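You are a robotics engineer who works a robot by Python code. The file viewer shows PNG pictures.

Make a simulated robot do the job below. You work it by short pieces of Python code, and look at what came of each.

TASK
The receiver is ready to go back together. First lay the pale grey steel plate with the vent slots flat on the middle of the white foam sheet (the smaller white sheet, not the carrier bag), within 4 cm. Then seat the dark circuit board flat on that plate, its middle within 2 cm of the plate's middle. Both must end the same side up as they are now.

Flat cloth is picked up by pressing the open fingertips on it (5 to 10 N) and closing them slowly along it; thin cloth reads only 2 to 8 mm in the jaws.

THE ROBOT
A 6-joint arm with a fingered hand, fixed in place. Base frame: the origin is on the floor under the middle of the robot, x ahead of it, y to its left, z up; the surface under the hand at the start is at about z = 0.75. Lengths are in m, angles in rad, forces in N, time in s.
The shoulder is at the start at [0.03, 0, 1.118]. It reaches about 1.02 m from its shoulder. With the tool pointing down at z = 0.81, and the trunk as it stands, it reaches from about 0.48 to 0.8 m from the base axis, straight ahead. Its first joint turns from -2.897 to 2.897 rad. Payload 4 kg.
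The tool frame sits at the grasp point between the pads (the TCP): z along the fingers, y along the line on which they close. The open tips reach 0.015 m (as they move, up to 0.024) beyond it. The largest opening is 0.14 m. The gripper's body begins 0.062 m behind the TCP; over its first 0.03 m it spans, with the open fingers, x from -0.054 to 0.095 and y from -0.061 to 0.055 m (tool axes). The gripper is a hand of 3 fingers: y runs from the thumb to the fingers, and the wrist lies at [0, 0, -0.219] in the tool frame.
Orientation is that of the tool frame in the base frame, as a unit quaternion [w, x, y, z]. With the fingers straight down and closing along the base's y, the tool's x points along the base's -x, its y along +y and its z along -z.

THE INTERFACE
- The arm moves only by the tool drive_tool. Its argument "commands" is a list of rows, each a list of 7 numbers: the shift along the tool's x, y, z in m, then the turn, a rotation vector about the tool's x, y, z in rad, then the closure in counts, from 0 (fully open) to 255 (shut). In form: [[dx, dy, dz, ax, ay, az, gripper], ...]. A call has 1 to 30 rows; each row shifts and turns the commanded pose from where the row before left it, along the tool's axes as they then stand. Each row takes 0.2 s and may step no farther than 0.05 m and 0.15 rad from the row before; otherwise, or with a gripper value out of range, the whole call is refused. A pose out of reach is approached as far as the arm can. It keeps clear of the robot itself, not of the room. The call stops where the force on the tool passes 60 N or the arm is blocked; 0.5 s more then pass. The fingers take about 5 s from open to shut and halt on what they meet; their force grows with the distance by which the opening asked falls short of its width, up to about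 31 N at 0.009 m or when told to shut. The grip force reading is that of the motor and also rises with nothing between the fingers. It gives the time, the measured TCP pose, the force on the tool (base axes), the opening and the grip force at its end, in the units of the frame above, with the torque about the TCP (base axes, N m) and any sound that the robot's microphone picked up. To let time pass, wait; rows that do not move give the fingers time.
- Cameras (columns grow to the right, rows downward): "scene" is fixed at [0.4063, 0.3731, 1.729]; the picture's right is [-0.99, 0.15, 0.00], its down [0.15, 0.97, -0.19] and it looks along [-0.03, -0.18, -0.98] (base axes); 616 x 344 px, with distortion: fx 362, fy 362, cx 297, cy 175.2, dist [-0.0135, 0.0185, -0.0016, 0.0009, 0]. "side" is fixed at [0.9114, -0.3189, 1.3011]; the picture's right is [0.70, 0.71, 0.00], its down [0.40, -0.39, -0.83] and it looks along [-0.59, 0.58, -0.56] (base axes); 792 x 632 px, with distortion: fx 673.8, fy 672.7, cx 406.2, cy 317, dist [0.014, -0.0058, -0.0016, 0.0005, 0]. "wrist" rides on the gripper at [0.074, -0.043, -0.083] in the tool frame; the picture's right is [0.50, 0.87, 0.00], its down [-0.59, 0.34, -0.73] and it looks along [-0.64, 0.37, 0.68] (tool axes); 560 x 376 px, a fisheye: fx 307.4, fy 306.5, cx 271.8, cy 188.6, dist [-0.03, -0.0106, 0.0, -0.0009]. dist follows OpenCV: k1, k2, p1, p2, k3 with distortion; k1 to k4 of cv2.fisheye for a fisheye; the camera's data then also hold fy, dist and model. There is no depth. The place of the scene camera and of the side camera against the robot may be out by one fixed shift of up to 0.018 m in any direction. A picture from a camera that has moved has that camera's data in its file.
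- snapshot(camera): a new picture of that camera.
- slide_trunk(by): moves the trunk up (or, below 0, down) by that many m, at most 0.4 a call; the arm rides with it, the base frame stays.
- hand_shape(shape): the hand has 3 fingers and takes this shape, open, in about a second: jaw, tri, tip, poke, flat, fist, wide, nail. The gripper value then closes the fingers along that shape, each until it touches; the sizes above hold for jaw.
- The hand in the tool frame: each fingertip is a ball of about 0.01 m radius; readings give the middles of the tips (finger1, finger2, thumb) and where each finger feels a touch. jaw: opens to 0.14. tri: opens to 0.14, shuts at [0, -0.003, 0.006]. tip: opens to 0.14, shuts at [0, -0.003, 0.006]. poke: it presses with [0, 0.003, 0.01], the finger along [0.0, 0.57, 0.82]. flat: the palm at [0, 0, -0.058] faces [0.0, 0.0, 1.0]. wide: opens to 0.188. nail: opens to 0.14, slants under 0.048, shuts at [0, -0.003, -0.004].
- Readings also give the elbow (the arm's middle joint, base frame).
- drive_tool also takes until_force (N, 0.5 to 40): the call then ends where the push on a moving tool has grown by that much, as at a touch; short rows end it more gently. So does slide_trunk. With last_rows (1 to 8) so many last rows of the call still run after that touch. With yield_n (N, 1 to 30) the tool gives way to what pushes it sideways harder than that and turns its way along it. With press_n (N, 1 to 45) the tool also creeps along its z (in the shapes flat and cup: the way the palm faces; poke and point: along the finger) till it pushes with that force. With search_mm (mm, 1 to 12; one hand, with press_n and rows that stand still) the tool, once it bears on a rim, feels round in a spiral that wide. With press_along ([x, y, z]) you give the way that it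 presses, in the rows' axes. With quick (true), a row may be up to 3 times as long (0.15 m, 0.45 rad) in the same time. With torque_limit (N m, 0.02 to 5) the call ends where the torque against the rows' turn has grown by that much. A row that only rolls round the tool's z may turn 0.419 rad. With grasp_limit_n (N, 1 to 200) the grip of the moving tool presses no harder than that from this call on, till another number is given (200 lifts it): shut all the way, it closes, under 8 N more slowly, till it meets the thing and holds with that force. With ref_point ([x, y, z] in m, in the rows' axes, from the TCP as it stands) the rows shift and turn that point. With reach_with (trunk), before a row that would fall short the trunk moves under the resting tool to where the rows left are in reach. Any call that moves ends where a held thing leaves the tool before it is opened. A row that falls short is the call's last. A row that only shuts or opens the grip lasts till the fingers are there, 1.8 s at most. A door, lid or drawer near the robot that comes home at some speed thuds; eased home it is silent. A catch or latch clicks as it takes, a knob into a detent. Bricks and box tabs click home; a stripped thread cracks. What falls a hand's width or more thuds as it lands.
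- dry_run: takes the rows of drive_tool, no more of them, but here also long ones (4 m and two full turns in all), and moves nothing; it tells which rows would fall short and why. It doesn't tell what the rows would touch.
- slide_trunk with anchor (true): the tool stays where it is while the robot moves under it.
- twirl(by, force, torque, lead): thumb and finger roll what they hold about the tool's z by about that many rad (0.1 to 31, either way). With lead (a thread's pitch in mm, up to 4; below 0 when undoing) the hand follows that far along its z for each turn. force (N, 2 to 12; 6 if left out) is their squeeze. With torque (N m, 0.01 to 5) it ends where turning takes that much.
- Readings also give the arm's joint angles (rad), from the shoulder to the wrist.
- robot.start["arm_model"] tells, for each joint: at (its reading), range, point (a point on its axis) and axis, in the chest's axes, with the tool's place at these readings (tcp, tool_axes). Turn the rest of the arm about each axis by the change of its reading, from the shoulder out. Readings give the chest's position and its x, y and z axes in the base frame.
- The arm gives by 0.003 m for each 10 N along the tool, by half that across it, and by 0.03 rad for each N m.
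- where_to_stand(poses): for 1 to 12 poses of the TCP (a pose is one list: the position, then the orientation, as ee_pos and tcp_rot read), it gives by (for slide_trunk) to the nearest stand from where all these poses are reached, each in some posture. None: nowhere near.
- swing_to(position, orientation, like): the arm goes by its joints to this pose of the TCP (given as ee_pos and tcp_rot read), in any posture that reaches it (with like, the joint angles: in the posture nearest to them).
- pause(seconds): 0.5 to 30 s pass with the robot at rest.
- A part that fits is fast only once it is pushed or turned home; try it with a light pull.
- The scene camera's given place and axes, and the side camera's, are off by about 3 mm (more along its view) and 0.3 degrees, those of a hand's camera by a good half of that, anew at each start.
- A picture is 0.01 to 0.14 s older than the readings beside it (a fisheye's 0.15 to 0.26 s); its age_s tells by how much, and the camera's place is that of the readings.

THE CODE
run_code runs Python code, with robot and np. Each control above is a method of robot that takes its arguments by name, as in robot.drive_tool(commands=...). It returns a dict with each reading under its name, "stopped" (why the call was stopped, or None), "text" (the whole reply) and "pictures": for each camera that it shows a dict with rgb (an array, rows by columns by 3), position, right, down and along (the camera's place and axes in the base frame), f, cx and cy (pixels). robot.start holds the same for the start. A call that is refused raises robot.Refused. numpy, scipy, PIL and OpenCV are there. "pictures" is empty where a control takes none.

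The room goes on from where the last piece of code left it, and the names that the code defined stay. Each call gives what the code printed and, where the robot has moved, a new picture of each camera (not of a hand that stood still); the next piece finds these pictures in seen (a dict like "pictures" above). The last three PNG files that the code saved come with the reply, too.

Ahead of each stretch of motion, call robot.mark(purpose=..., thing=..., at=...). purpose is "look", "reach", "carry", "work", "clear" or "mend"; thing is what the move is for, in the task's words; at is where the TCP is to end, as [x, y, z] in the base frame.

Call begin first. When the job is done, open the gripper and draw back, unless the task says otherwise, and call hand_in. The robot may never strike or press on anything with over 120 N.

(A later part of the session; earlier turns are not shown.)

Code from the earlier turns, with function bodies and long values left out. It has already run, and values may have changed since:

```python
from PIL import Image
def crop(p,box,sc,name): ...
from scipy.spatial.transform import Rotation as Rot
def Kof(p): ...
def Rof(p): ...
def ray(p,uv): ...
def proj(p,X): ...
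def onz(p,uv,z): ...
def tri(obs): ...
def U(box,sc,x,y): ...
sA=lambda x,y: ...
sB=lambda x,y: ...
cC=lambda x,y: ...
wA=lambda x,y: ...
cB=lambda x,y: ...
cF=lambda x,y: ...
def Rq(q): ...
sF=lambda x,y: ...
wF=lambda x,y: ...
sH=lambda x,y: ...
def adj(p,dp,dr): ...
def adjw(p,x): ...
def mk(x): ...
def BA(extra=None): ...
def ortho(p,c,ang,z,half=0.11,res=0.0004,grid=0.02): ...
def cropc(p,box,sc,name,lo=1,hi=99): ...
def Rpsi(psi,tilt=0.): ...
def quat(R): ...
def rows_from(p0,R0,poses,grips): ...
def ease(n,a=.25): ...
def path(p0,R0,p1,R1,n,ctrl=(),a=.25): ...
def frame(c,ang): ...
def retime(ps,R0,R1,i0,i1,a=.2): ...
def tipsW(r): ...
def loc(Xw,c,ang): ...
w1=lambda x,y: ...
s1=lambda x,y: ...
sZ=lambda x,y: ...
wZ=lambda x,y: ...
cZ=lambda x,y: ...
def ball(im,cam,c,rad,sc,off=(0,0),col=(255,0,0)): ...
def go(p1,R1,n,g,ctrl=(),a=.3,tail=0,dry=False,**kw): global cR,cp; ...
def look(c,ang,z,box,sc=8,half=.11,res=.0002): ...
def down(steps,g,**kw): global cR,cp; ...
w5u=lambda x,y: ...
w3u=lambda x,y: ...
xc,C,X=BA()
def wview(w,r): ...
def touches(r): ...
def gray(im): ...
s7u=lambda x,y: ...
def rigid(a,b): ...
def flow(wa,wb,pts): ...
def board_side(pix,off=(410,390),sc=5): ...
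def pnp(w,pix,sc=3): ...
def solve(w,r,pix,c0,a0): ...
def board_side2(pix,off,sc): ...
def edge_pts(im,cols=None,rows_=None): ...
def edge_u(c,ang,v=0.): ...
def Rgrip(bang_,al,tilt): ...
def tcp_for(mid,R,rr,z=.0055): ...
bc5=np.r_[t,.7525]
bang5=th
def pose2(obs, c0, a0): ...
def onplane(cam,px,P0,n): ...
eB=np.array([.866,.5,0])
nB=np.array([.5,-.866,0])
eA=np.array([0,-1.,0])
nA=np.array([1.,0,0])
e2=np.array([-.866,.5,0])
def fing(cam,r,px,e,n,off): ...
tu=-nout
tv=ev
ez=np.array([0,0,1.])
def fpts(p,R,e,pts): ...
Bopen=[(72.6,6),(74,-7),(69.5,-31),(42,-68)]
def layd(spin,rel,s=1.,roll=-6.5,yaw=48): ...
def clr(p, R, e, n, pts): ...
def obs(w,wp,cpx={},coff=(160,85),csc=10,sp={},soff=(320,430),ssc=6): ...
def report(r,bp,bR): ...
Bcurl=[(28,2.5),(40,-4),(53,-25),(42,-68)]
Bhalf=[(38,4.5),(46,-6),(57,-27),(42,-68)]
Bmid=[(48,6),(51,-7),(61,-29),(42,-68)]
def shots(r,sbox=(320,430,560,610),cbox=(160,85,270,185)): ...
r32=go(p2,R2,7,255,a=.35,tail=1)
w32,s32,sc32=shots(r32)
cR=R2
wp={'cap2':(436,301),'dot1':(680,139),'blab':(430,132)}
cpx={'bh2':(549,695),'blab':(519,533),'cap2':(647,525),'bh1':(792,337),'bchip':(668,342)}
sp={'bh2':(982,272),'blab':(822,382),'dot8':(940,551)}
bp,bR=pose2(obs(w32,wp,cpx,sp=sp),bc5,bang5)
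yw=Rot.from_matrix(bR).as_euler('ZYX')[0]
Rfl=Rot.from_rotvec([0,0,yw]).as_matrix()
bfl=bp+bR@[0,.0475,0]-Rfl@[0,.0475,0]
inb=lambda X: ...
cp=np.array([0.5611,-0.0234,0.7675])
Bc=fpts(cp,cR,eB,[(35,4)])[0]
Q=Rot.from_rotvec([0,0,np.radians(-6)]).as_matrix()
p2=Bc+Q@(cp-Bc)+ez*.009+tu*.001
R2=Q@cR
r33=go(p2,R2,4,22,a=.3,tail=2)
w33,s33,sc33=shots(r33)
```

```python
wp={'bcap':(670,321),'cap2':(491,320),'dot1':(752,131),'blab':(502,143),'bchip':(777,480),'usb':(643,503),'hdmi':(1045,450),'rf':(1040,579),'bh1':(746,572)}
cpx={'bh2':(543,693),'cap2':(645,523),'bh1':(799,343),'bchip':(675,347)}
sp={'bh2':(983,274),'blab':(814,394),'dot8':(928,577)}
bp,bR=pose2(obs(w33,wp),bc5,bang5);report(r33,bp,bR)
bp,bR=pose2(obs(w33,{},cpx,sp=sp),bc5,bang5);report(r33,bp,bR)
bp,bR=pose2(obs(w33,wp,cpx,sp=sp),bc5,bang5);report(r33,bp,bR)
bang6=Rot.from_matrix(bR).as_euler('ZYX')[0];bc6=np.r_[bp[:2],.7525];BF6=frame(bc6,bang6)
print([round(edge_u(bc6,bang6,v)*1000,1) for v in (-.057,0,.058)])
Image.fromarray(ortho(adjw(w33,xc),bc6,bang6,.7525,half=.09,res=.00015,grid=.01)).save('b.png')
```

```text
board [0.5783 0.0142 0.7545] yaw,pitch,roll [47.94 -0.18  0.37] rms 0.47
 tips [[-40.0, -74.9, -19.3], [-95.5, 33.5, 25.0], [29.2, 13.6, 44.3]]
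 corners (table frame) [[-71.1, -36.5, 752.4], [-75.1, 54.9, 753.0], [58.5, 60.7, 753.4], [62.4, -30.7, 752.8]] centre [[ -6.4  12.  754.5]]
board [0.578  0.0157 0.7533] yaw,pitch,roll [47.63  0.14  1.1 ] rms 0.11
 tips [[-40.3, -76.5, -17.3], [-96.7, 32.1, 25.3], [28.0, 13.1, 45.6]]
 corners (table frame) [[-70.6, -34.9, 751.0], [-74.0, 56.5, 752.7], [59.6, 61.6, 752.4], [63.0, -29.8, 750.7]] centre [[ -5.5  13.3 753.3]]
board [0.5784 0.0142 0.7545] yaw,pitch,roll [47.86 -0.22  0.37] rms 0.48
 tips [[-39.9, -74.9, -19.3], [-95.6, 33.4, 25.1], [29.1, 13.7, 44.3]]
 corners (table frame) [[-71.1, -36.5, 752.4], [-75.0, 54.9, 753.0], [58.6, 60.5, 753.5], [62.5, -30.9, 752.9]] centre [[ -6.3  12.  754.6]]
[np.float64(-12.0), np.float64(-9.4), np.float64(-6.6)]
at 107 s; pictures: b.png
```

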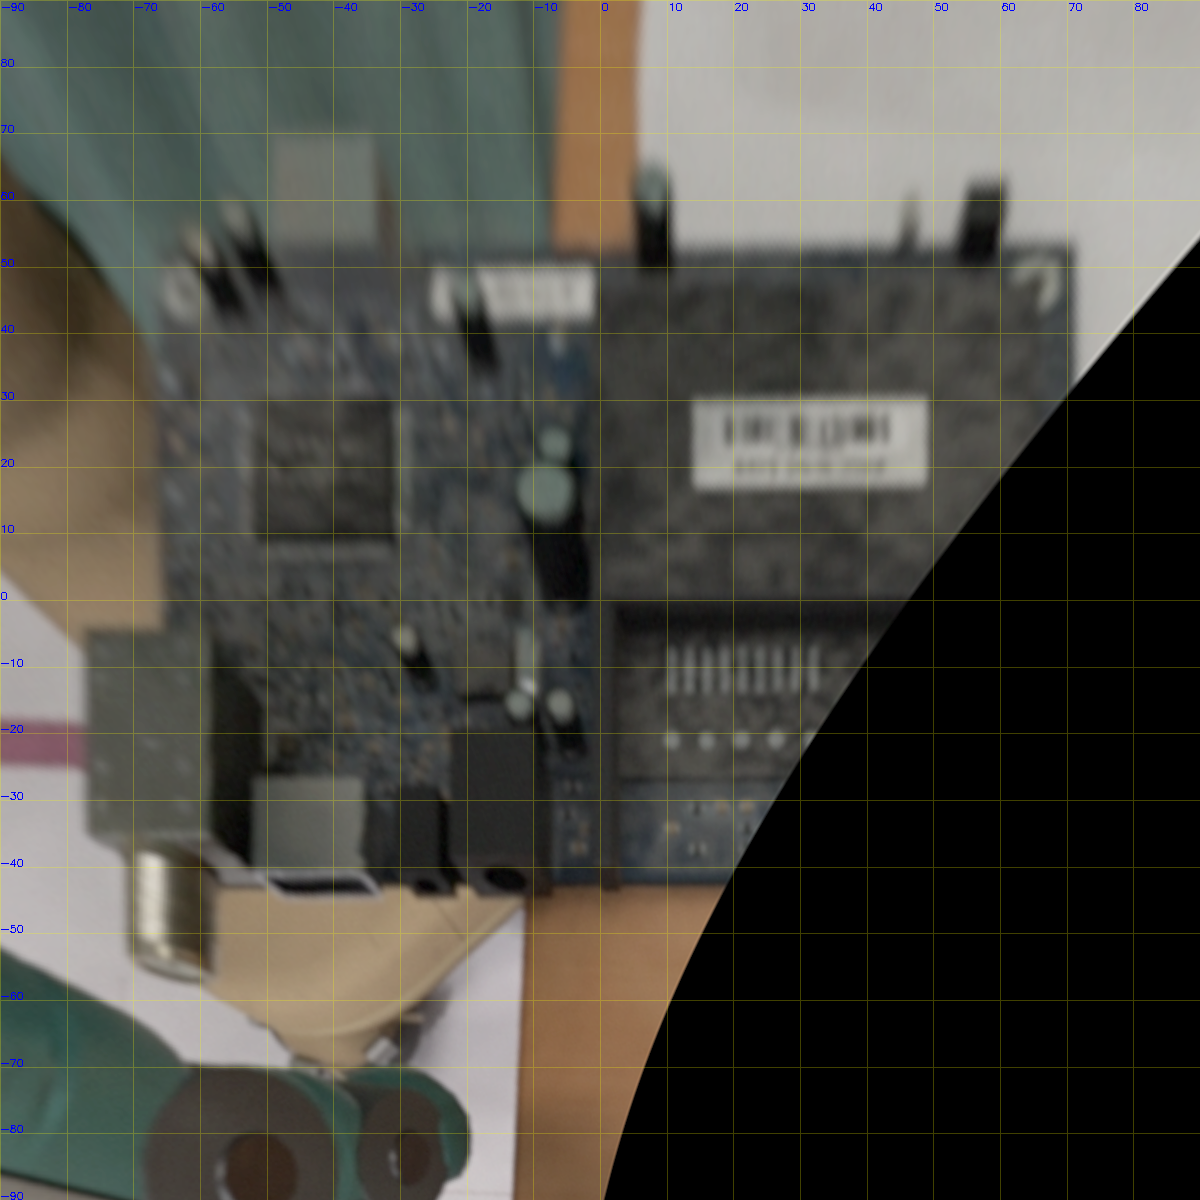

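```python
bc6[2]=.7535;Rb6=Rot.from_rotvec([0,0,bang6]).as_matrix()
BOX=np.array([[-65,68.7,-44,47.5,-2,0],[-42.5,-28.5,37,51.5,0,6.2],[-46,-6.5,-46.5,-33,0,5.6],[-17.5,-6.5,-46.5,-28,0,10],[-64,-48,-44,-17,0,10],[-61,-51,-61,-44,0,10],[0,60,-44,40,0,6.5],[-9,0,-6,3,0,11],[6,11.5,38,43.5,0,9]])/1000
def bdist(X,b,Rb):
    Y=(np.atleast_2d(X)-b)@Rb;d=np.maximum(np.maximum(BOX[None,:,0::2]-Y[:,None],Y[:,None]-BOX[None,:,1::2]),0);return np.linalg.norm(d,axis=2).min()
def tdist(X):
    l=loc(X,bc5,bang5);return np.hypot(np.maximum(-.0170-l[:,0],0),np.maximum(l[:,2]-.7505,0)).min()
def chain(rr):
    P=np.array([(rr,6),(rr+1,-7),(69.5+(rr-73)*.45,-31),(42,-68)]);return np.concatenate([np.linspace(P[i],P[i+1],6) for i in range(3)])
def check(p,R,rr): return [[round(float(f(fpts(p,R,e,chain(rr))))*1000-11.5,1) for f in (lambda X:bdist(X,bc6,Rb6),tdist)] for e in (eB,eA,e2)]
Rg=Rgrip(bang6,np.radians(-2.),.52)
def tcpc(uc,vc,d,rr=.065): return BF6(uc,vc,.7527)-Rg@np.array([.433*rr,-.25*rr,.0055-d])
pg=tcpc(-.0265,.002,.0085);pg0=tcpc(-.0335,.0025,.0085)
print('final',pg,check(pg,Rg,66),clr(pg,Rg,eB,nB,[(66,6),(67,-7),(66,-31)]),clr(pg,Rg,eA,nA,[(66,6),(67,-7),(66,-31)]))
print('open',check(pg0,Rg,77.5),clr(pg0,Rg,eB,nB,[(77.5,6),(78,-7),(71,-31)]))
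print('F2',((fpts(pg,Rg,e2,[(-7.8,-9.2),(-5,-6),(0,-1.3),(10,6),(18,11),(25,13)])-bc6)@Rb6*1000).round(1).tolist())
# pivot about finger1's tip
tB=eB*.0775+ez*.006;B0=cp+cR@tB;B1=pg0+Rg@tB;rv=Rot.from_matrix(cR.T@Rg).as_rotvec()
psG=[]
for s in ease(14,.35):
    R=Rot.from_rotvec(Rb6[:,0]*.20*np.sin(np.pi*s**1.5)).as_matrix()@cR@Rot.from_rotvec(rv*s).as_matrix();psG.append((B0+(B1-B0)*s-R@tB,R))
for p,R in psG: print(check(p,R,77.5),'A',((fpts(p,R,eA,[(77.5,6)])[0]-bc6)@Rb6*1000).round(0),'camz',(p+R@[.074,-.043,-.083])[2].round(3),R[:,2].round(2))
rowsG=rows_from(cp,cR,psG,[9]*len(psG));print(np.abs(rowsG).max(0));print(robot.dry_run(commands=rowsG)['text'])
```

```text
final [ 0.5385 -0.0254  0.7662] [[-2.1, 3.7], [-2.1, 4.4], [53.0, 96.4]] [np.float64(8.8), np.float64(0.2), np.float64(11.4)] [np.float64(9.6), np.float64(0.7), np.float64(11.4)]
open [[5.2, 4.5], [6.9, 5.4], [68.9, 99.8]] [np.float64(10.8), np.float64(0.8), np.float64(10.5)]
F2 [[-44.8, 2.6, 16.9], [-48.9, 2.8, 15.5], [-55.5, 3.0, 13.9], [-67.8, 3.4, 12.5], [-77.2, 3.8, 12.1], [-84.3, 4.0, 13.9]]
[[13.9, 15.8], [28.5, 38.0], [30.6, 83.2]] A [34. 14. 47.] camz 0.838 [-0.21  0.47 -0.86]
[[13.6, 15.7], [26.8, 36.3], [32.3, 85.0]] A [33. 17. 45.] camz 0.837 [-0.23  0.44 -0.87]
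[[13.3, 15.5], [24.6, 34.1], [35.6, 88.1]] A [31. 21. 43.] camz 0.836 [-0.26  0.41 -0.87]
[[13.1, 15.1], [22.3, 31.8], [40.6, 92.7]] A [28. 26. 40.] camz 0.834 [-0.31  0.37 -0.88]
[[12.4, 14.2], [20.6, 30.1], [47.4, 98.7]] A [24. 31. 39.] camz 0.831 [-0.37  0.31 -0.88]
[[11.8, 12.2], [17.6, 29.0], [54.6, 105.0]] A [18. 37. 37.] camz 0.828 [-0.43  0.25 -0.87]
[[11.1, 10.4], [15.6, 27.6], [61.1, 109.5]] A [11. 43. 36.] camz 0.825 [-0.47  0.18 -0.86]
[[10.5, 8.7], [13.3, 24.3], [65.3, 110.0]] A [ 3. 50. 33.] camz 0.822 [-0.5   0.1  -0.86]
[[9.9, 7.3], [12.8, 17.5], [67.5, 109.4]] A [-6. 56. 26.] camz 0.818 [-0.49 -0.01 -0.87]
[[9.3, 6.2], [8.9, 8.6], [68.8, 107.5]] A [-14.  62.  16.] camz 0.813 [-0.46 -0.12 -0.88]
[[9.0, 5.4], [5.3, 5.2], [69.5, 104.9]] A [-21.  66.   5.] camz 0.807 [-0.42 -0.22 -0.88]
[[7.7, 4.9], [6.0, 5.1], [69.8, 102.3]] A [-26.  69.  -4.] camz 0.801 [-0.38 -0.3  -0.88]
[[5.9, 4.6], [7.2, 5.3], [69.2, 100.4]] A [-29.  69. -10.] camz 0.797 [-0.35 -0.34 -0.87]
[[5.2, 4.5], [6.9, 5.4], [68.9, 99.8]] A [-30.  70. -12.] camz 0.796 [-0.35 -0.36 -0.87]
[0.0028 0.0019 0.0051 0.1178 0.0534 0.0546 9.    ]
would fall short: row 7 (row 7: joint 5 at its end (1 is at the shoulder); short by 0.004 m and 0.122 rad; another posture of the arm reaches the last pose; with reach_with the robot looks for a place from which the rows are in reach)
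fingertips at the last pose, as now bent (base frame): [[0.6, -0.054, 0.744], [0.486, -0.079, 0.798], [0.507, 0.034, 0.743]]
at 107 s; pictures: scene, wrist, side
```

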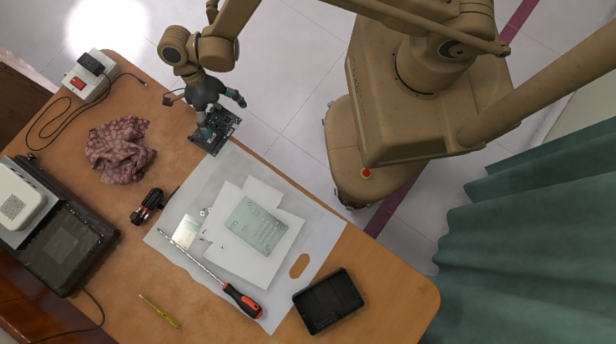

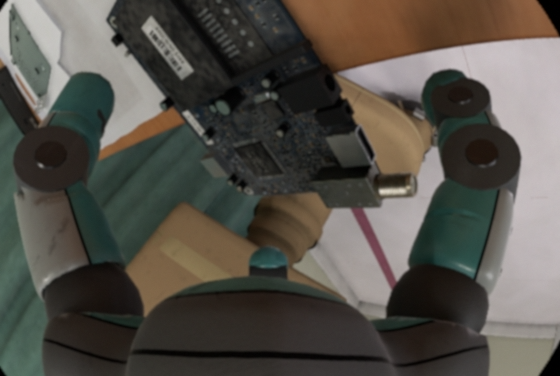

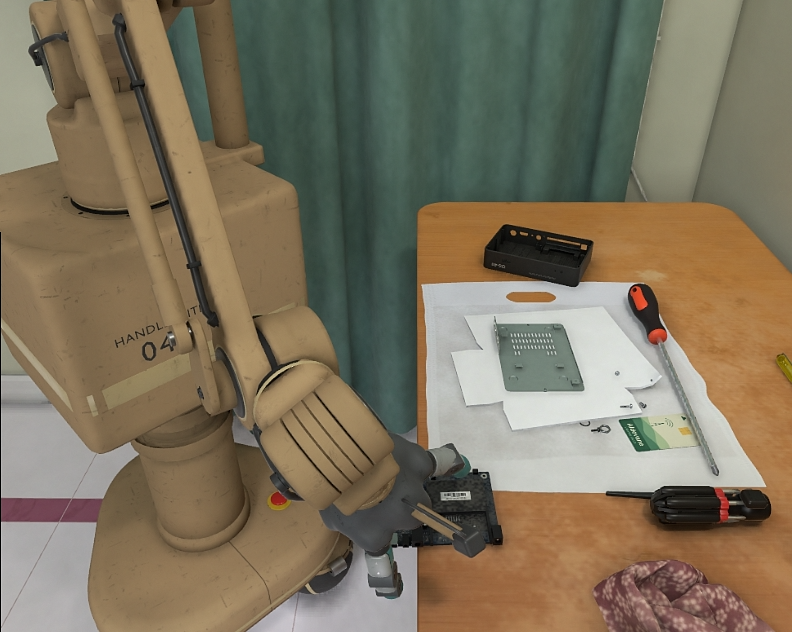

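```python
pg=tcpc(-.028,.002,.0085);pg0=tcpc(-.0355,.002,.0085);B1=pg0+Rg@tB
psG=[]
for s in ease(15,.35):
    R=Rot.from_rotvec([0,-.03*np.sin(np.pi*s),0]).as_matrix()@cR@Rot.from_rotvec(rv*s).as_matrix();psG.append((B0+(B1-B0)*s-R@tB+ez*.018*np.sin(np.pi*s**1.4),R))
mn=9
for p,R in psG:
    c_=check(p,R,77.5);mn=min(mn,np.min(c_));print(c_,R[:,2].round(2))
rowsG=rows_from(cp,cR,psG,[9]*len(psG));dr=robot.dry_run(commands=rowsG)['text'];print(dr,mn)
if dr.startswith('every row') and mn>4:
    robot.mark(purpose='reach',thing='dark circuit board',at=[float(x) for x in pg])
    r34=robot.drive_tool(commands=rowsG);print(r34['text'])
    if r34['stopped']: cp,cR=np.array(r34['ee_pos']),Rq(r34['tcp_rot'])
    else: cp,cR=psG[-1]
    print(cp,((tipsW(r34)-bc6)@Rb6*1000).round(1))
    w34,s34,sc34=shots(r34)
```

```text
[[13.9, 15.9], [28.6, 38.1], [30.5, 83.2]] [-0.21  0.47 -0.86]
[[13.5, 15.8], [27.2, 36.7], [31.9, 84.8]] [-0.22  0.45 -0.87]
[[12.7, 15.7], [25.2, 34.7], [34.5, 87.5]] [-0.23  0.41 -0.88]
[[11.0, 15.5], [22.8, 32.3], [38.6, 91.6]] [-0.25  0.36 -0.9 ]
[[8.9, 15.3], [20.1, 29.6], [44.2, 96.8]] [-0.28  0.29 -0.92]
[[6.4, 14.8], [15.6, 26.7], [50.9, 103.0]] [-0.3   0.2  -0.93]
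[[5.0, 14.8], [11.9, 23.4], [57.5, 108.9]] [-0.32  0.12 -0.94]
[[4.4, 15.1], [9.8, 19.1], [63.4, 114.2]] [-0.33  0.03 -0.94]
[[4.0, 15.0], [10.0, 13.2], [68.1, 116.5]] [-0.34 -0.06 -0.94]
[[3.6, 14.0], [9.1, 5.7], [71.2, 114.4]] [-0.35 -0.15 -0.92]
[[3.5, 11.9], [6.2, 2.9], [72.6, 110.6]] [-0.35 -0.23 -0.91]
[[4.4, 9.4], [5.1, 4.7], [72.6, 106.7]] [-0.35 -0.28 -0.89]
[[5.8, 7.8], [5.9, 5.7], [71.6, 103.5]] [-0.35 -0.32 -0.88]
[[6.5, 6.7], [5.9, 6.9], [70.0, 101.5]] [-0.35 -0.35 -0.87]
[[6.1, 6.3], [5.6, 7.2], [69.5, 100.8]] [-0.35 -0.36 -0.87]
every row is in reach
fingertips at the last pose, as now bent (base frame): [[0.599, -0.056, 0.744], [0.485, -0.081, 0.798], [0.506, 0.033, 0.743]] 2.9
at 107 s; pictures: scene, wrist, side
```

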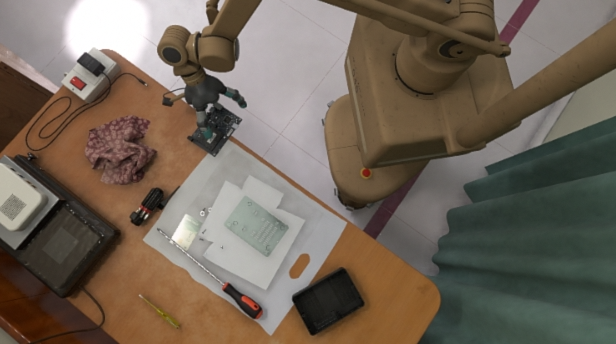

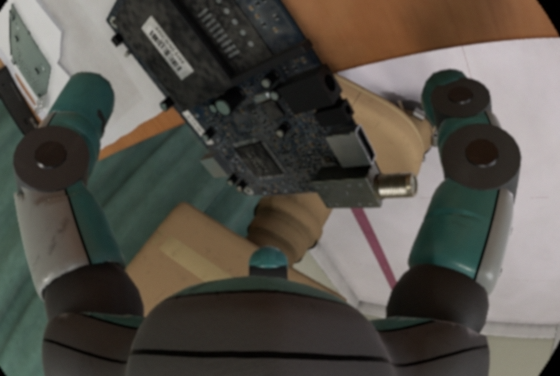

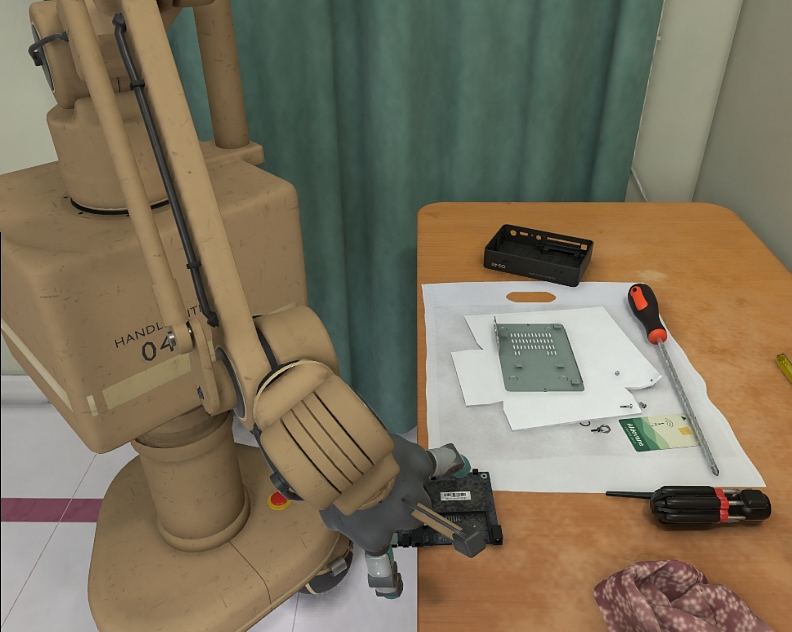

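```python
def mk(h,e,bu,bv):
    out=[]
    for s in ease(15,.35):
        R=Rot.from_rotvec([0,-.02*np.sin(np.pi*s),0]).as_matrix()@cR@Rot.from_rotvec(rv*s).as_matrix()
        out.append((B0+(B1-B0)*s-R@tB+ez*h*np.sin(np.pi*s**e)+(tu*bu+tv*bv)*np.sin(np.pi*s),R))
    return out
best=max(((min(np.min(check(p,R,77.5)) for p,R in mk(h,e,bu,bv)[:-2])-h*20,h,e,bu,bv) for h in (.01,.015,.02) for e in (1.5,2.2,3) for bu in (0,.003) for bv in (0,-.003)));print(best)
psG=mk(*best[1:]);rowsG=rows_from(cp,cR,psG,[9]*len(psG));dr=robot.dry_run(commands=rowsG)['text'];print(dr)
if dr.startswith('every row') and best[0]>4.5:
    robot.mark(purpose='reach',thing='dark circuit board',at=[float(x) for x in pg])
    r34=robot.drive_tool(commands=rowsG);print(r34['text'])
    if r34['stopped']: cp,cR=np.array(r34['ee_pos']),Rq(r34['tcp_rot'])
    else: cp,cR=psG[-1]
    print(cp,((tipsW(r34)-bc6)@Rb6*1000).round(1))
    w34,s34,sc34=shots(r34)
```

```text
(np.float64(4.0), 0.02, 2.2, 0.003, -0.003)
every row is in reach
fingertips at the last pose, as now bent (base frame): [[0.599, -0.056, 0.744], [0.485, -0.081, 0.798], [0.506, 0.033, 0.743]]
at 107 s; pictures: scene, wrist, side
```

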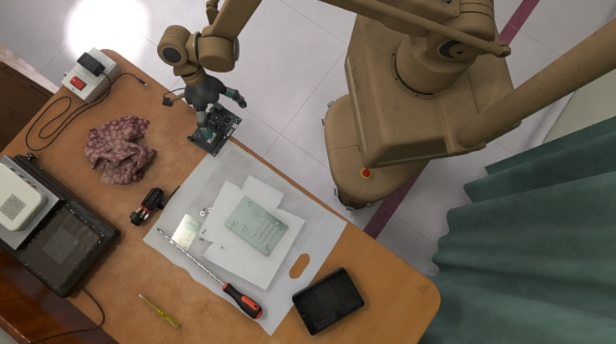

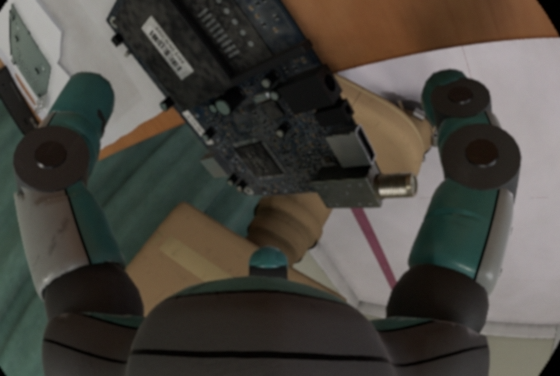

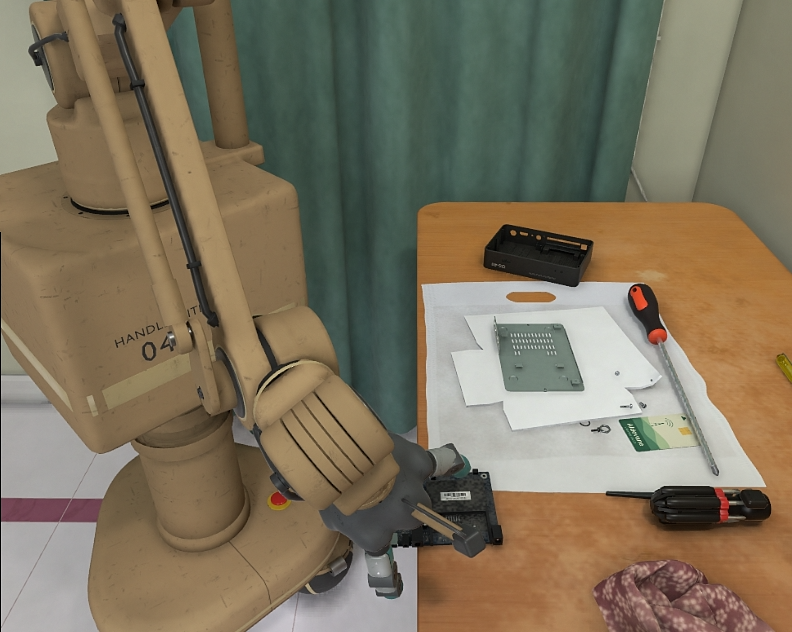

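```python
robot.mark(purpose='reach',thing='dark circuit board',at=[float(x) for x in pg])
r34=robot.drive_tool(commands=rowsG);print(r34['text'])
if r34['stopped']: cp,cR=np.array(r34['ee_pos']),Rq(r34['tcp_rot'])
else: cp,cR=psG[-1]
print(cp,((tipsW(r34)-bc6)@Rb6*1000).round(1))
w34,s34,sc34=shots(r34)
```

```text
t: 110.1
ee_pos: [0.5317, -0.0332, 0.7667]
tcp_rot: [0.156, 0.958, 0.132, -0.2]
force: [-0.1, 1.0, -0.4]
wrist_torque: [0.01, 0.03, -0.03]
gripper_width: 0.1349
grip_force: 0.1
shape: jaw
fingertips: [[0.0671, 0.039, 0.0049], [-0.0682, 0.0393, 0.0058], [-0.0004, -0.0785, 0.0059]]
joint angles: [-0.077, 1.164, 0.0, 2.7, -0.358, 1.946, 1.304]
elbow: [0.3628, 0.0246, 1.2636]
joints allow a turn about the tool's z of: [1.571, -4.189]
trunk travel left (down, up): [-0.117, 0.473]
chest position: [0.0, 0.0006, 1.1191]
chest axes: [[1.0, 0.0, -0.0003], [0.0, 1.0, -0.0002], [0.0003, 0.0002, 1.0]]
[ 0.5324 -0.0321  0.7662] [[ -37.8  -65.6  -10. ]
 [-137.9    5.6   46.8]
 [ -32.9   69.8  -11.1]]
at 110 s; pictures: scene, wrist, side, a.png, c.png, b.png
```

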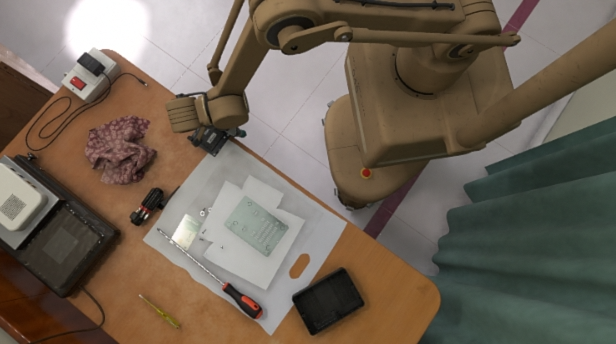

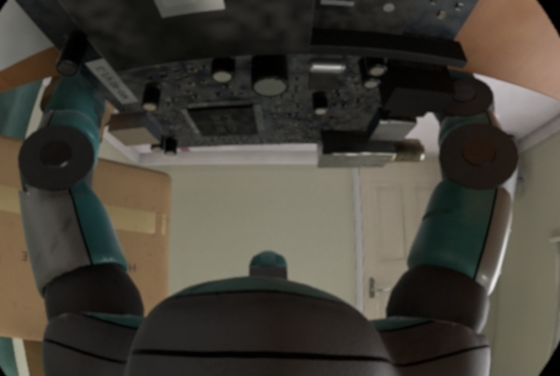

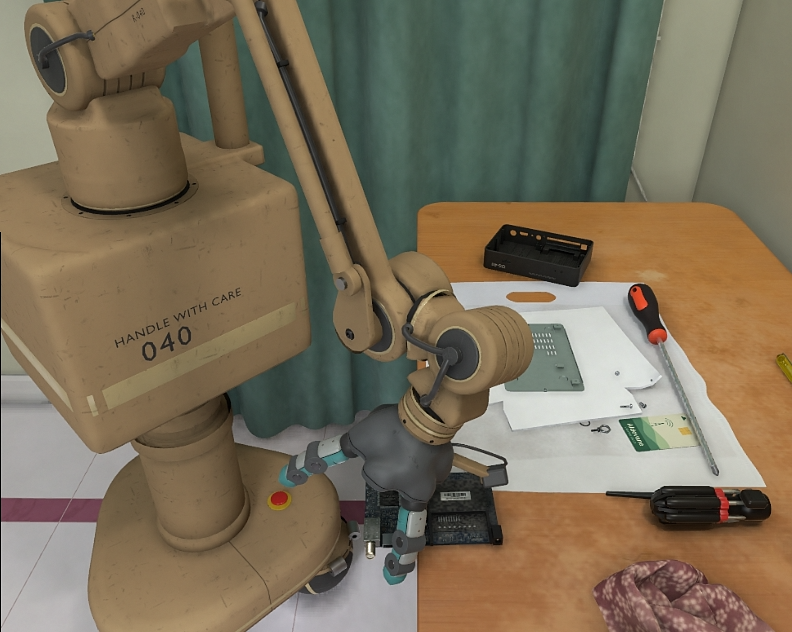

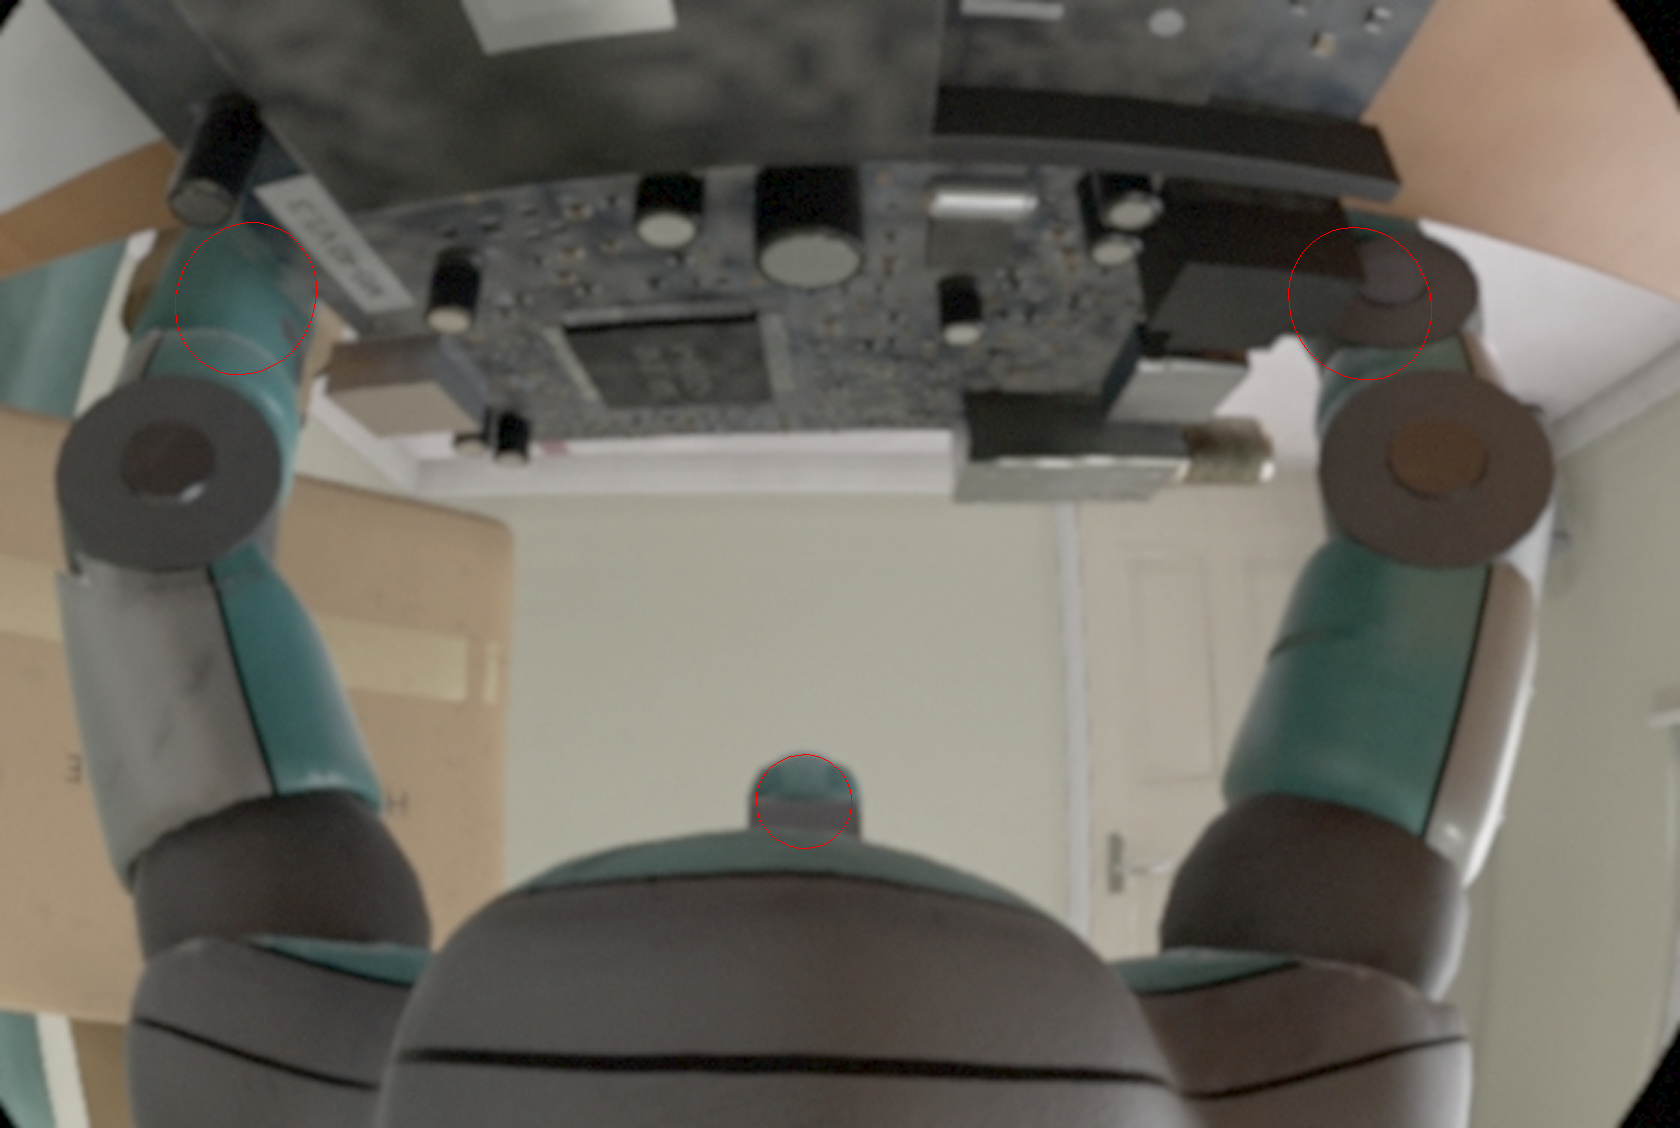

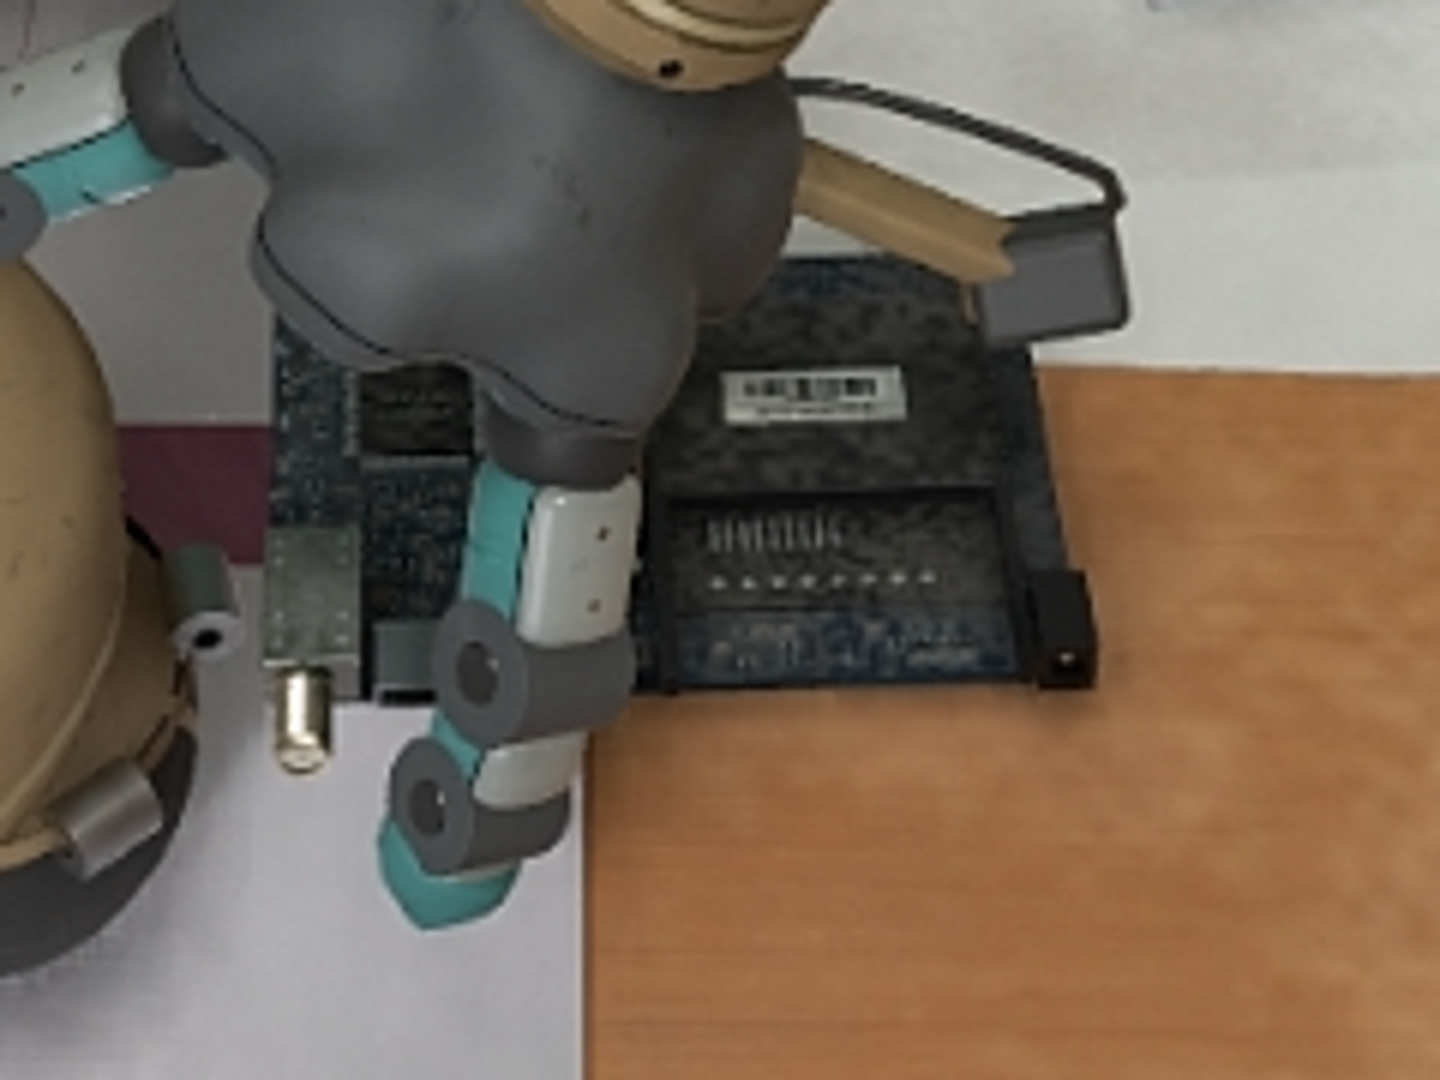

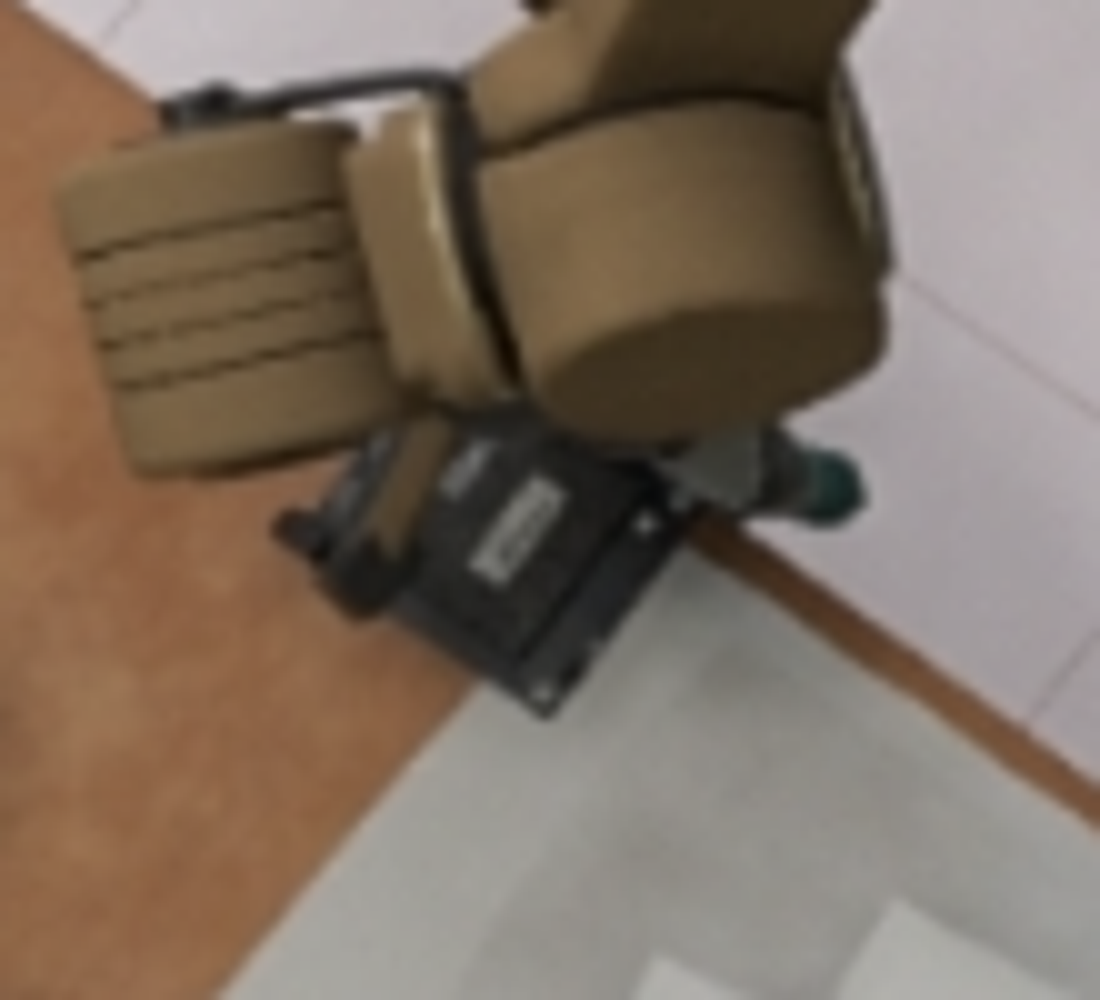

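```python
wp={'bcap':(810,258),'cap2':(203,202),'dot1':(1165,22),'bchip':(675,364),'usb':(405,408),'hdmi':(1175,391),'rf':(1064,479)}
w35=robot.snapshot(camera='wrist')['pictures']['wrist']
fl=flow(w34,w35,[U((0,0),3,*p) for p in wp.values()]);print(fl.round(2).tolist())
wp={k:tuple(np.array(p)+3*f) for (k,p),f in zip(wp.items(),fl)}
bp,bR=pose2(obs(w35,wp),bc5,bang5);report(r34,bp,bR)
print(bc6,w35['position'],np.array(r34['ee_pos'])+Rq(r34['tcp_rot'])@[.074,-.043,-.083],cp+cR@[.074,-.043,-.083])
print('B distal joint from side',fing(C['side'],r34,U((320,430),6,432,803),eB,nB,-.0115),'middle',fing(C['side'],r34,U((320,430),6,482,672),eB,nB,-.0115))
print('A tip from scene',((onz(C['scene'],U((160,85),10,828,488),.7425)-bc6)@Rb6*1000).round(1),'B tip from side',((onz(C['side'],U((320,430),6,450,855),.743)-bc6)@Rb6*1000).round(1))
```

```text
[[0.05000000074505806, 0.03999999910593033], [-0.1899999976158142, 0.12999999523162842], [0.019999999552965164, 0.0], [0.05000000074505806, 0.10999999940395355], [0.09000000357627869, 0.27000001072883606], [0.09000000357627869, 0.009999999776482582], [0.3799999952316284, 0.07000000029802322]]
board [0.5756 0.0136 0.7505] yaw,pitch,roll [48.25  0.46  0.41] rms 0.48
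 tips [[-35.8, -67.1, -6.7], [-135.8, 5.2, 48.7], [-30.0, 68.2, -8.8]]
 corners (table frame) [[-73.3, -35.3, 749.1], [-77.7, 56.0, 749.7], [55.8, 62.6, 748.7], [60.3, -28.8, 748.0]] centre [[ -8.8  13.6 750.5]]
[0.5784 0.0142 0.7535] [0.6133 0.0496 0.7968] [0.612  0.0495 0.797 ] [0.6127 0.051  0.7957]
B distal joint from side [ 78.5 -14.9] middle [ 70.3 -38.1]
A tip from scene [-29.9  72.  -11. ] B tip from side [-33.8 -65.5 -10.5]
at 110 s; pictures: none, as the robot has not moved
```

```python
Rg=Rgrip(bang6,np.radians(-2.),.545);pg=tcpc(-.0285,.002,.010)
r36=go(pg,Rg,5,255,a=.25,tail=2,grasp_limit_n=9)
print(((tipsW(r36)-bc6)@Rb6*1000).round(1))
w36,s36,sc36=shots(r36)
```

```text
t: 112.0
ee_pos: [0.5354, -0.0272, 0.7659]
tcp_rot: [0.164, 0.954, 0.132, -0.213]
force: [1.0, 0.0, 0.5]
mean force: [0.11, -0.32, 0.05]
wrist_torque: [0.02, 0.01, -0.02]
gripper_width: 0.1078
grip_force: 0.1
shape: jaw
fingertips: [[0.0551, 0.0319, 0.0051], [-0.0504, 0.0287, 0.0043], [-0.0001, -0.0681, 0.0065]]
joint angles: [-0.091, 1.185, 0.0, 2.677, -0.374, 1.974, 1.309]
elbow: [0.3638, 0.0319, 1.2555]
joints allow a turn about the tool's z of: [1.571, -4.189]
trunk travel left (down, up): [-0.117, 0.473]
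chest position: [0.0001, 0.0005, 1.1191]
chest axes: [[1.0, 0.0, -0.0003], [0.0, 1.0, -0.0001], [0.0003, 0.0001, 1.0]]
[[ -37.1  -51.9   -8.6]
 [-111.3    6.3   38.8]
 [ -31.7   62.2  -10.6]]
at 112 s; pictures: scene, wrist, side, a.png, c.png, b.png
```

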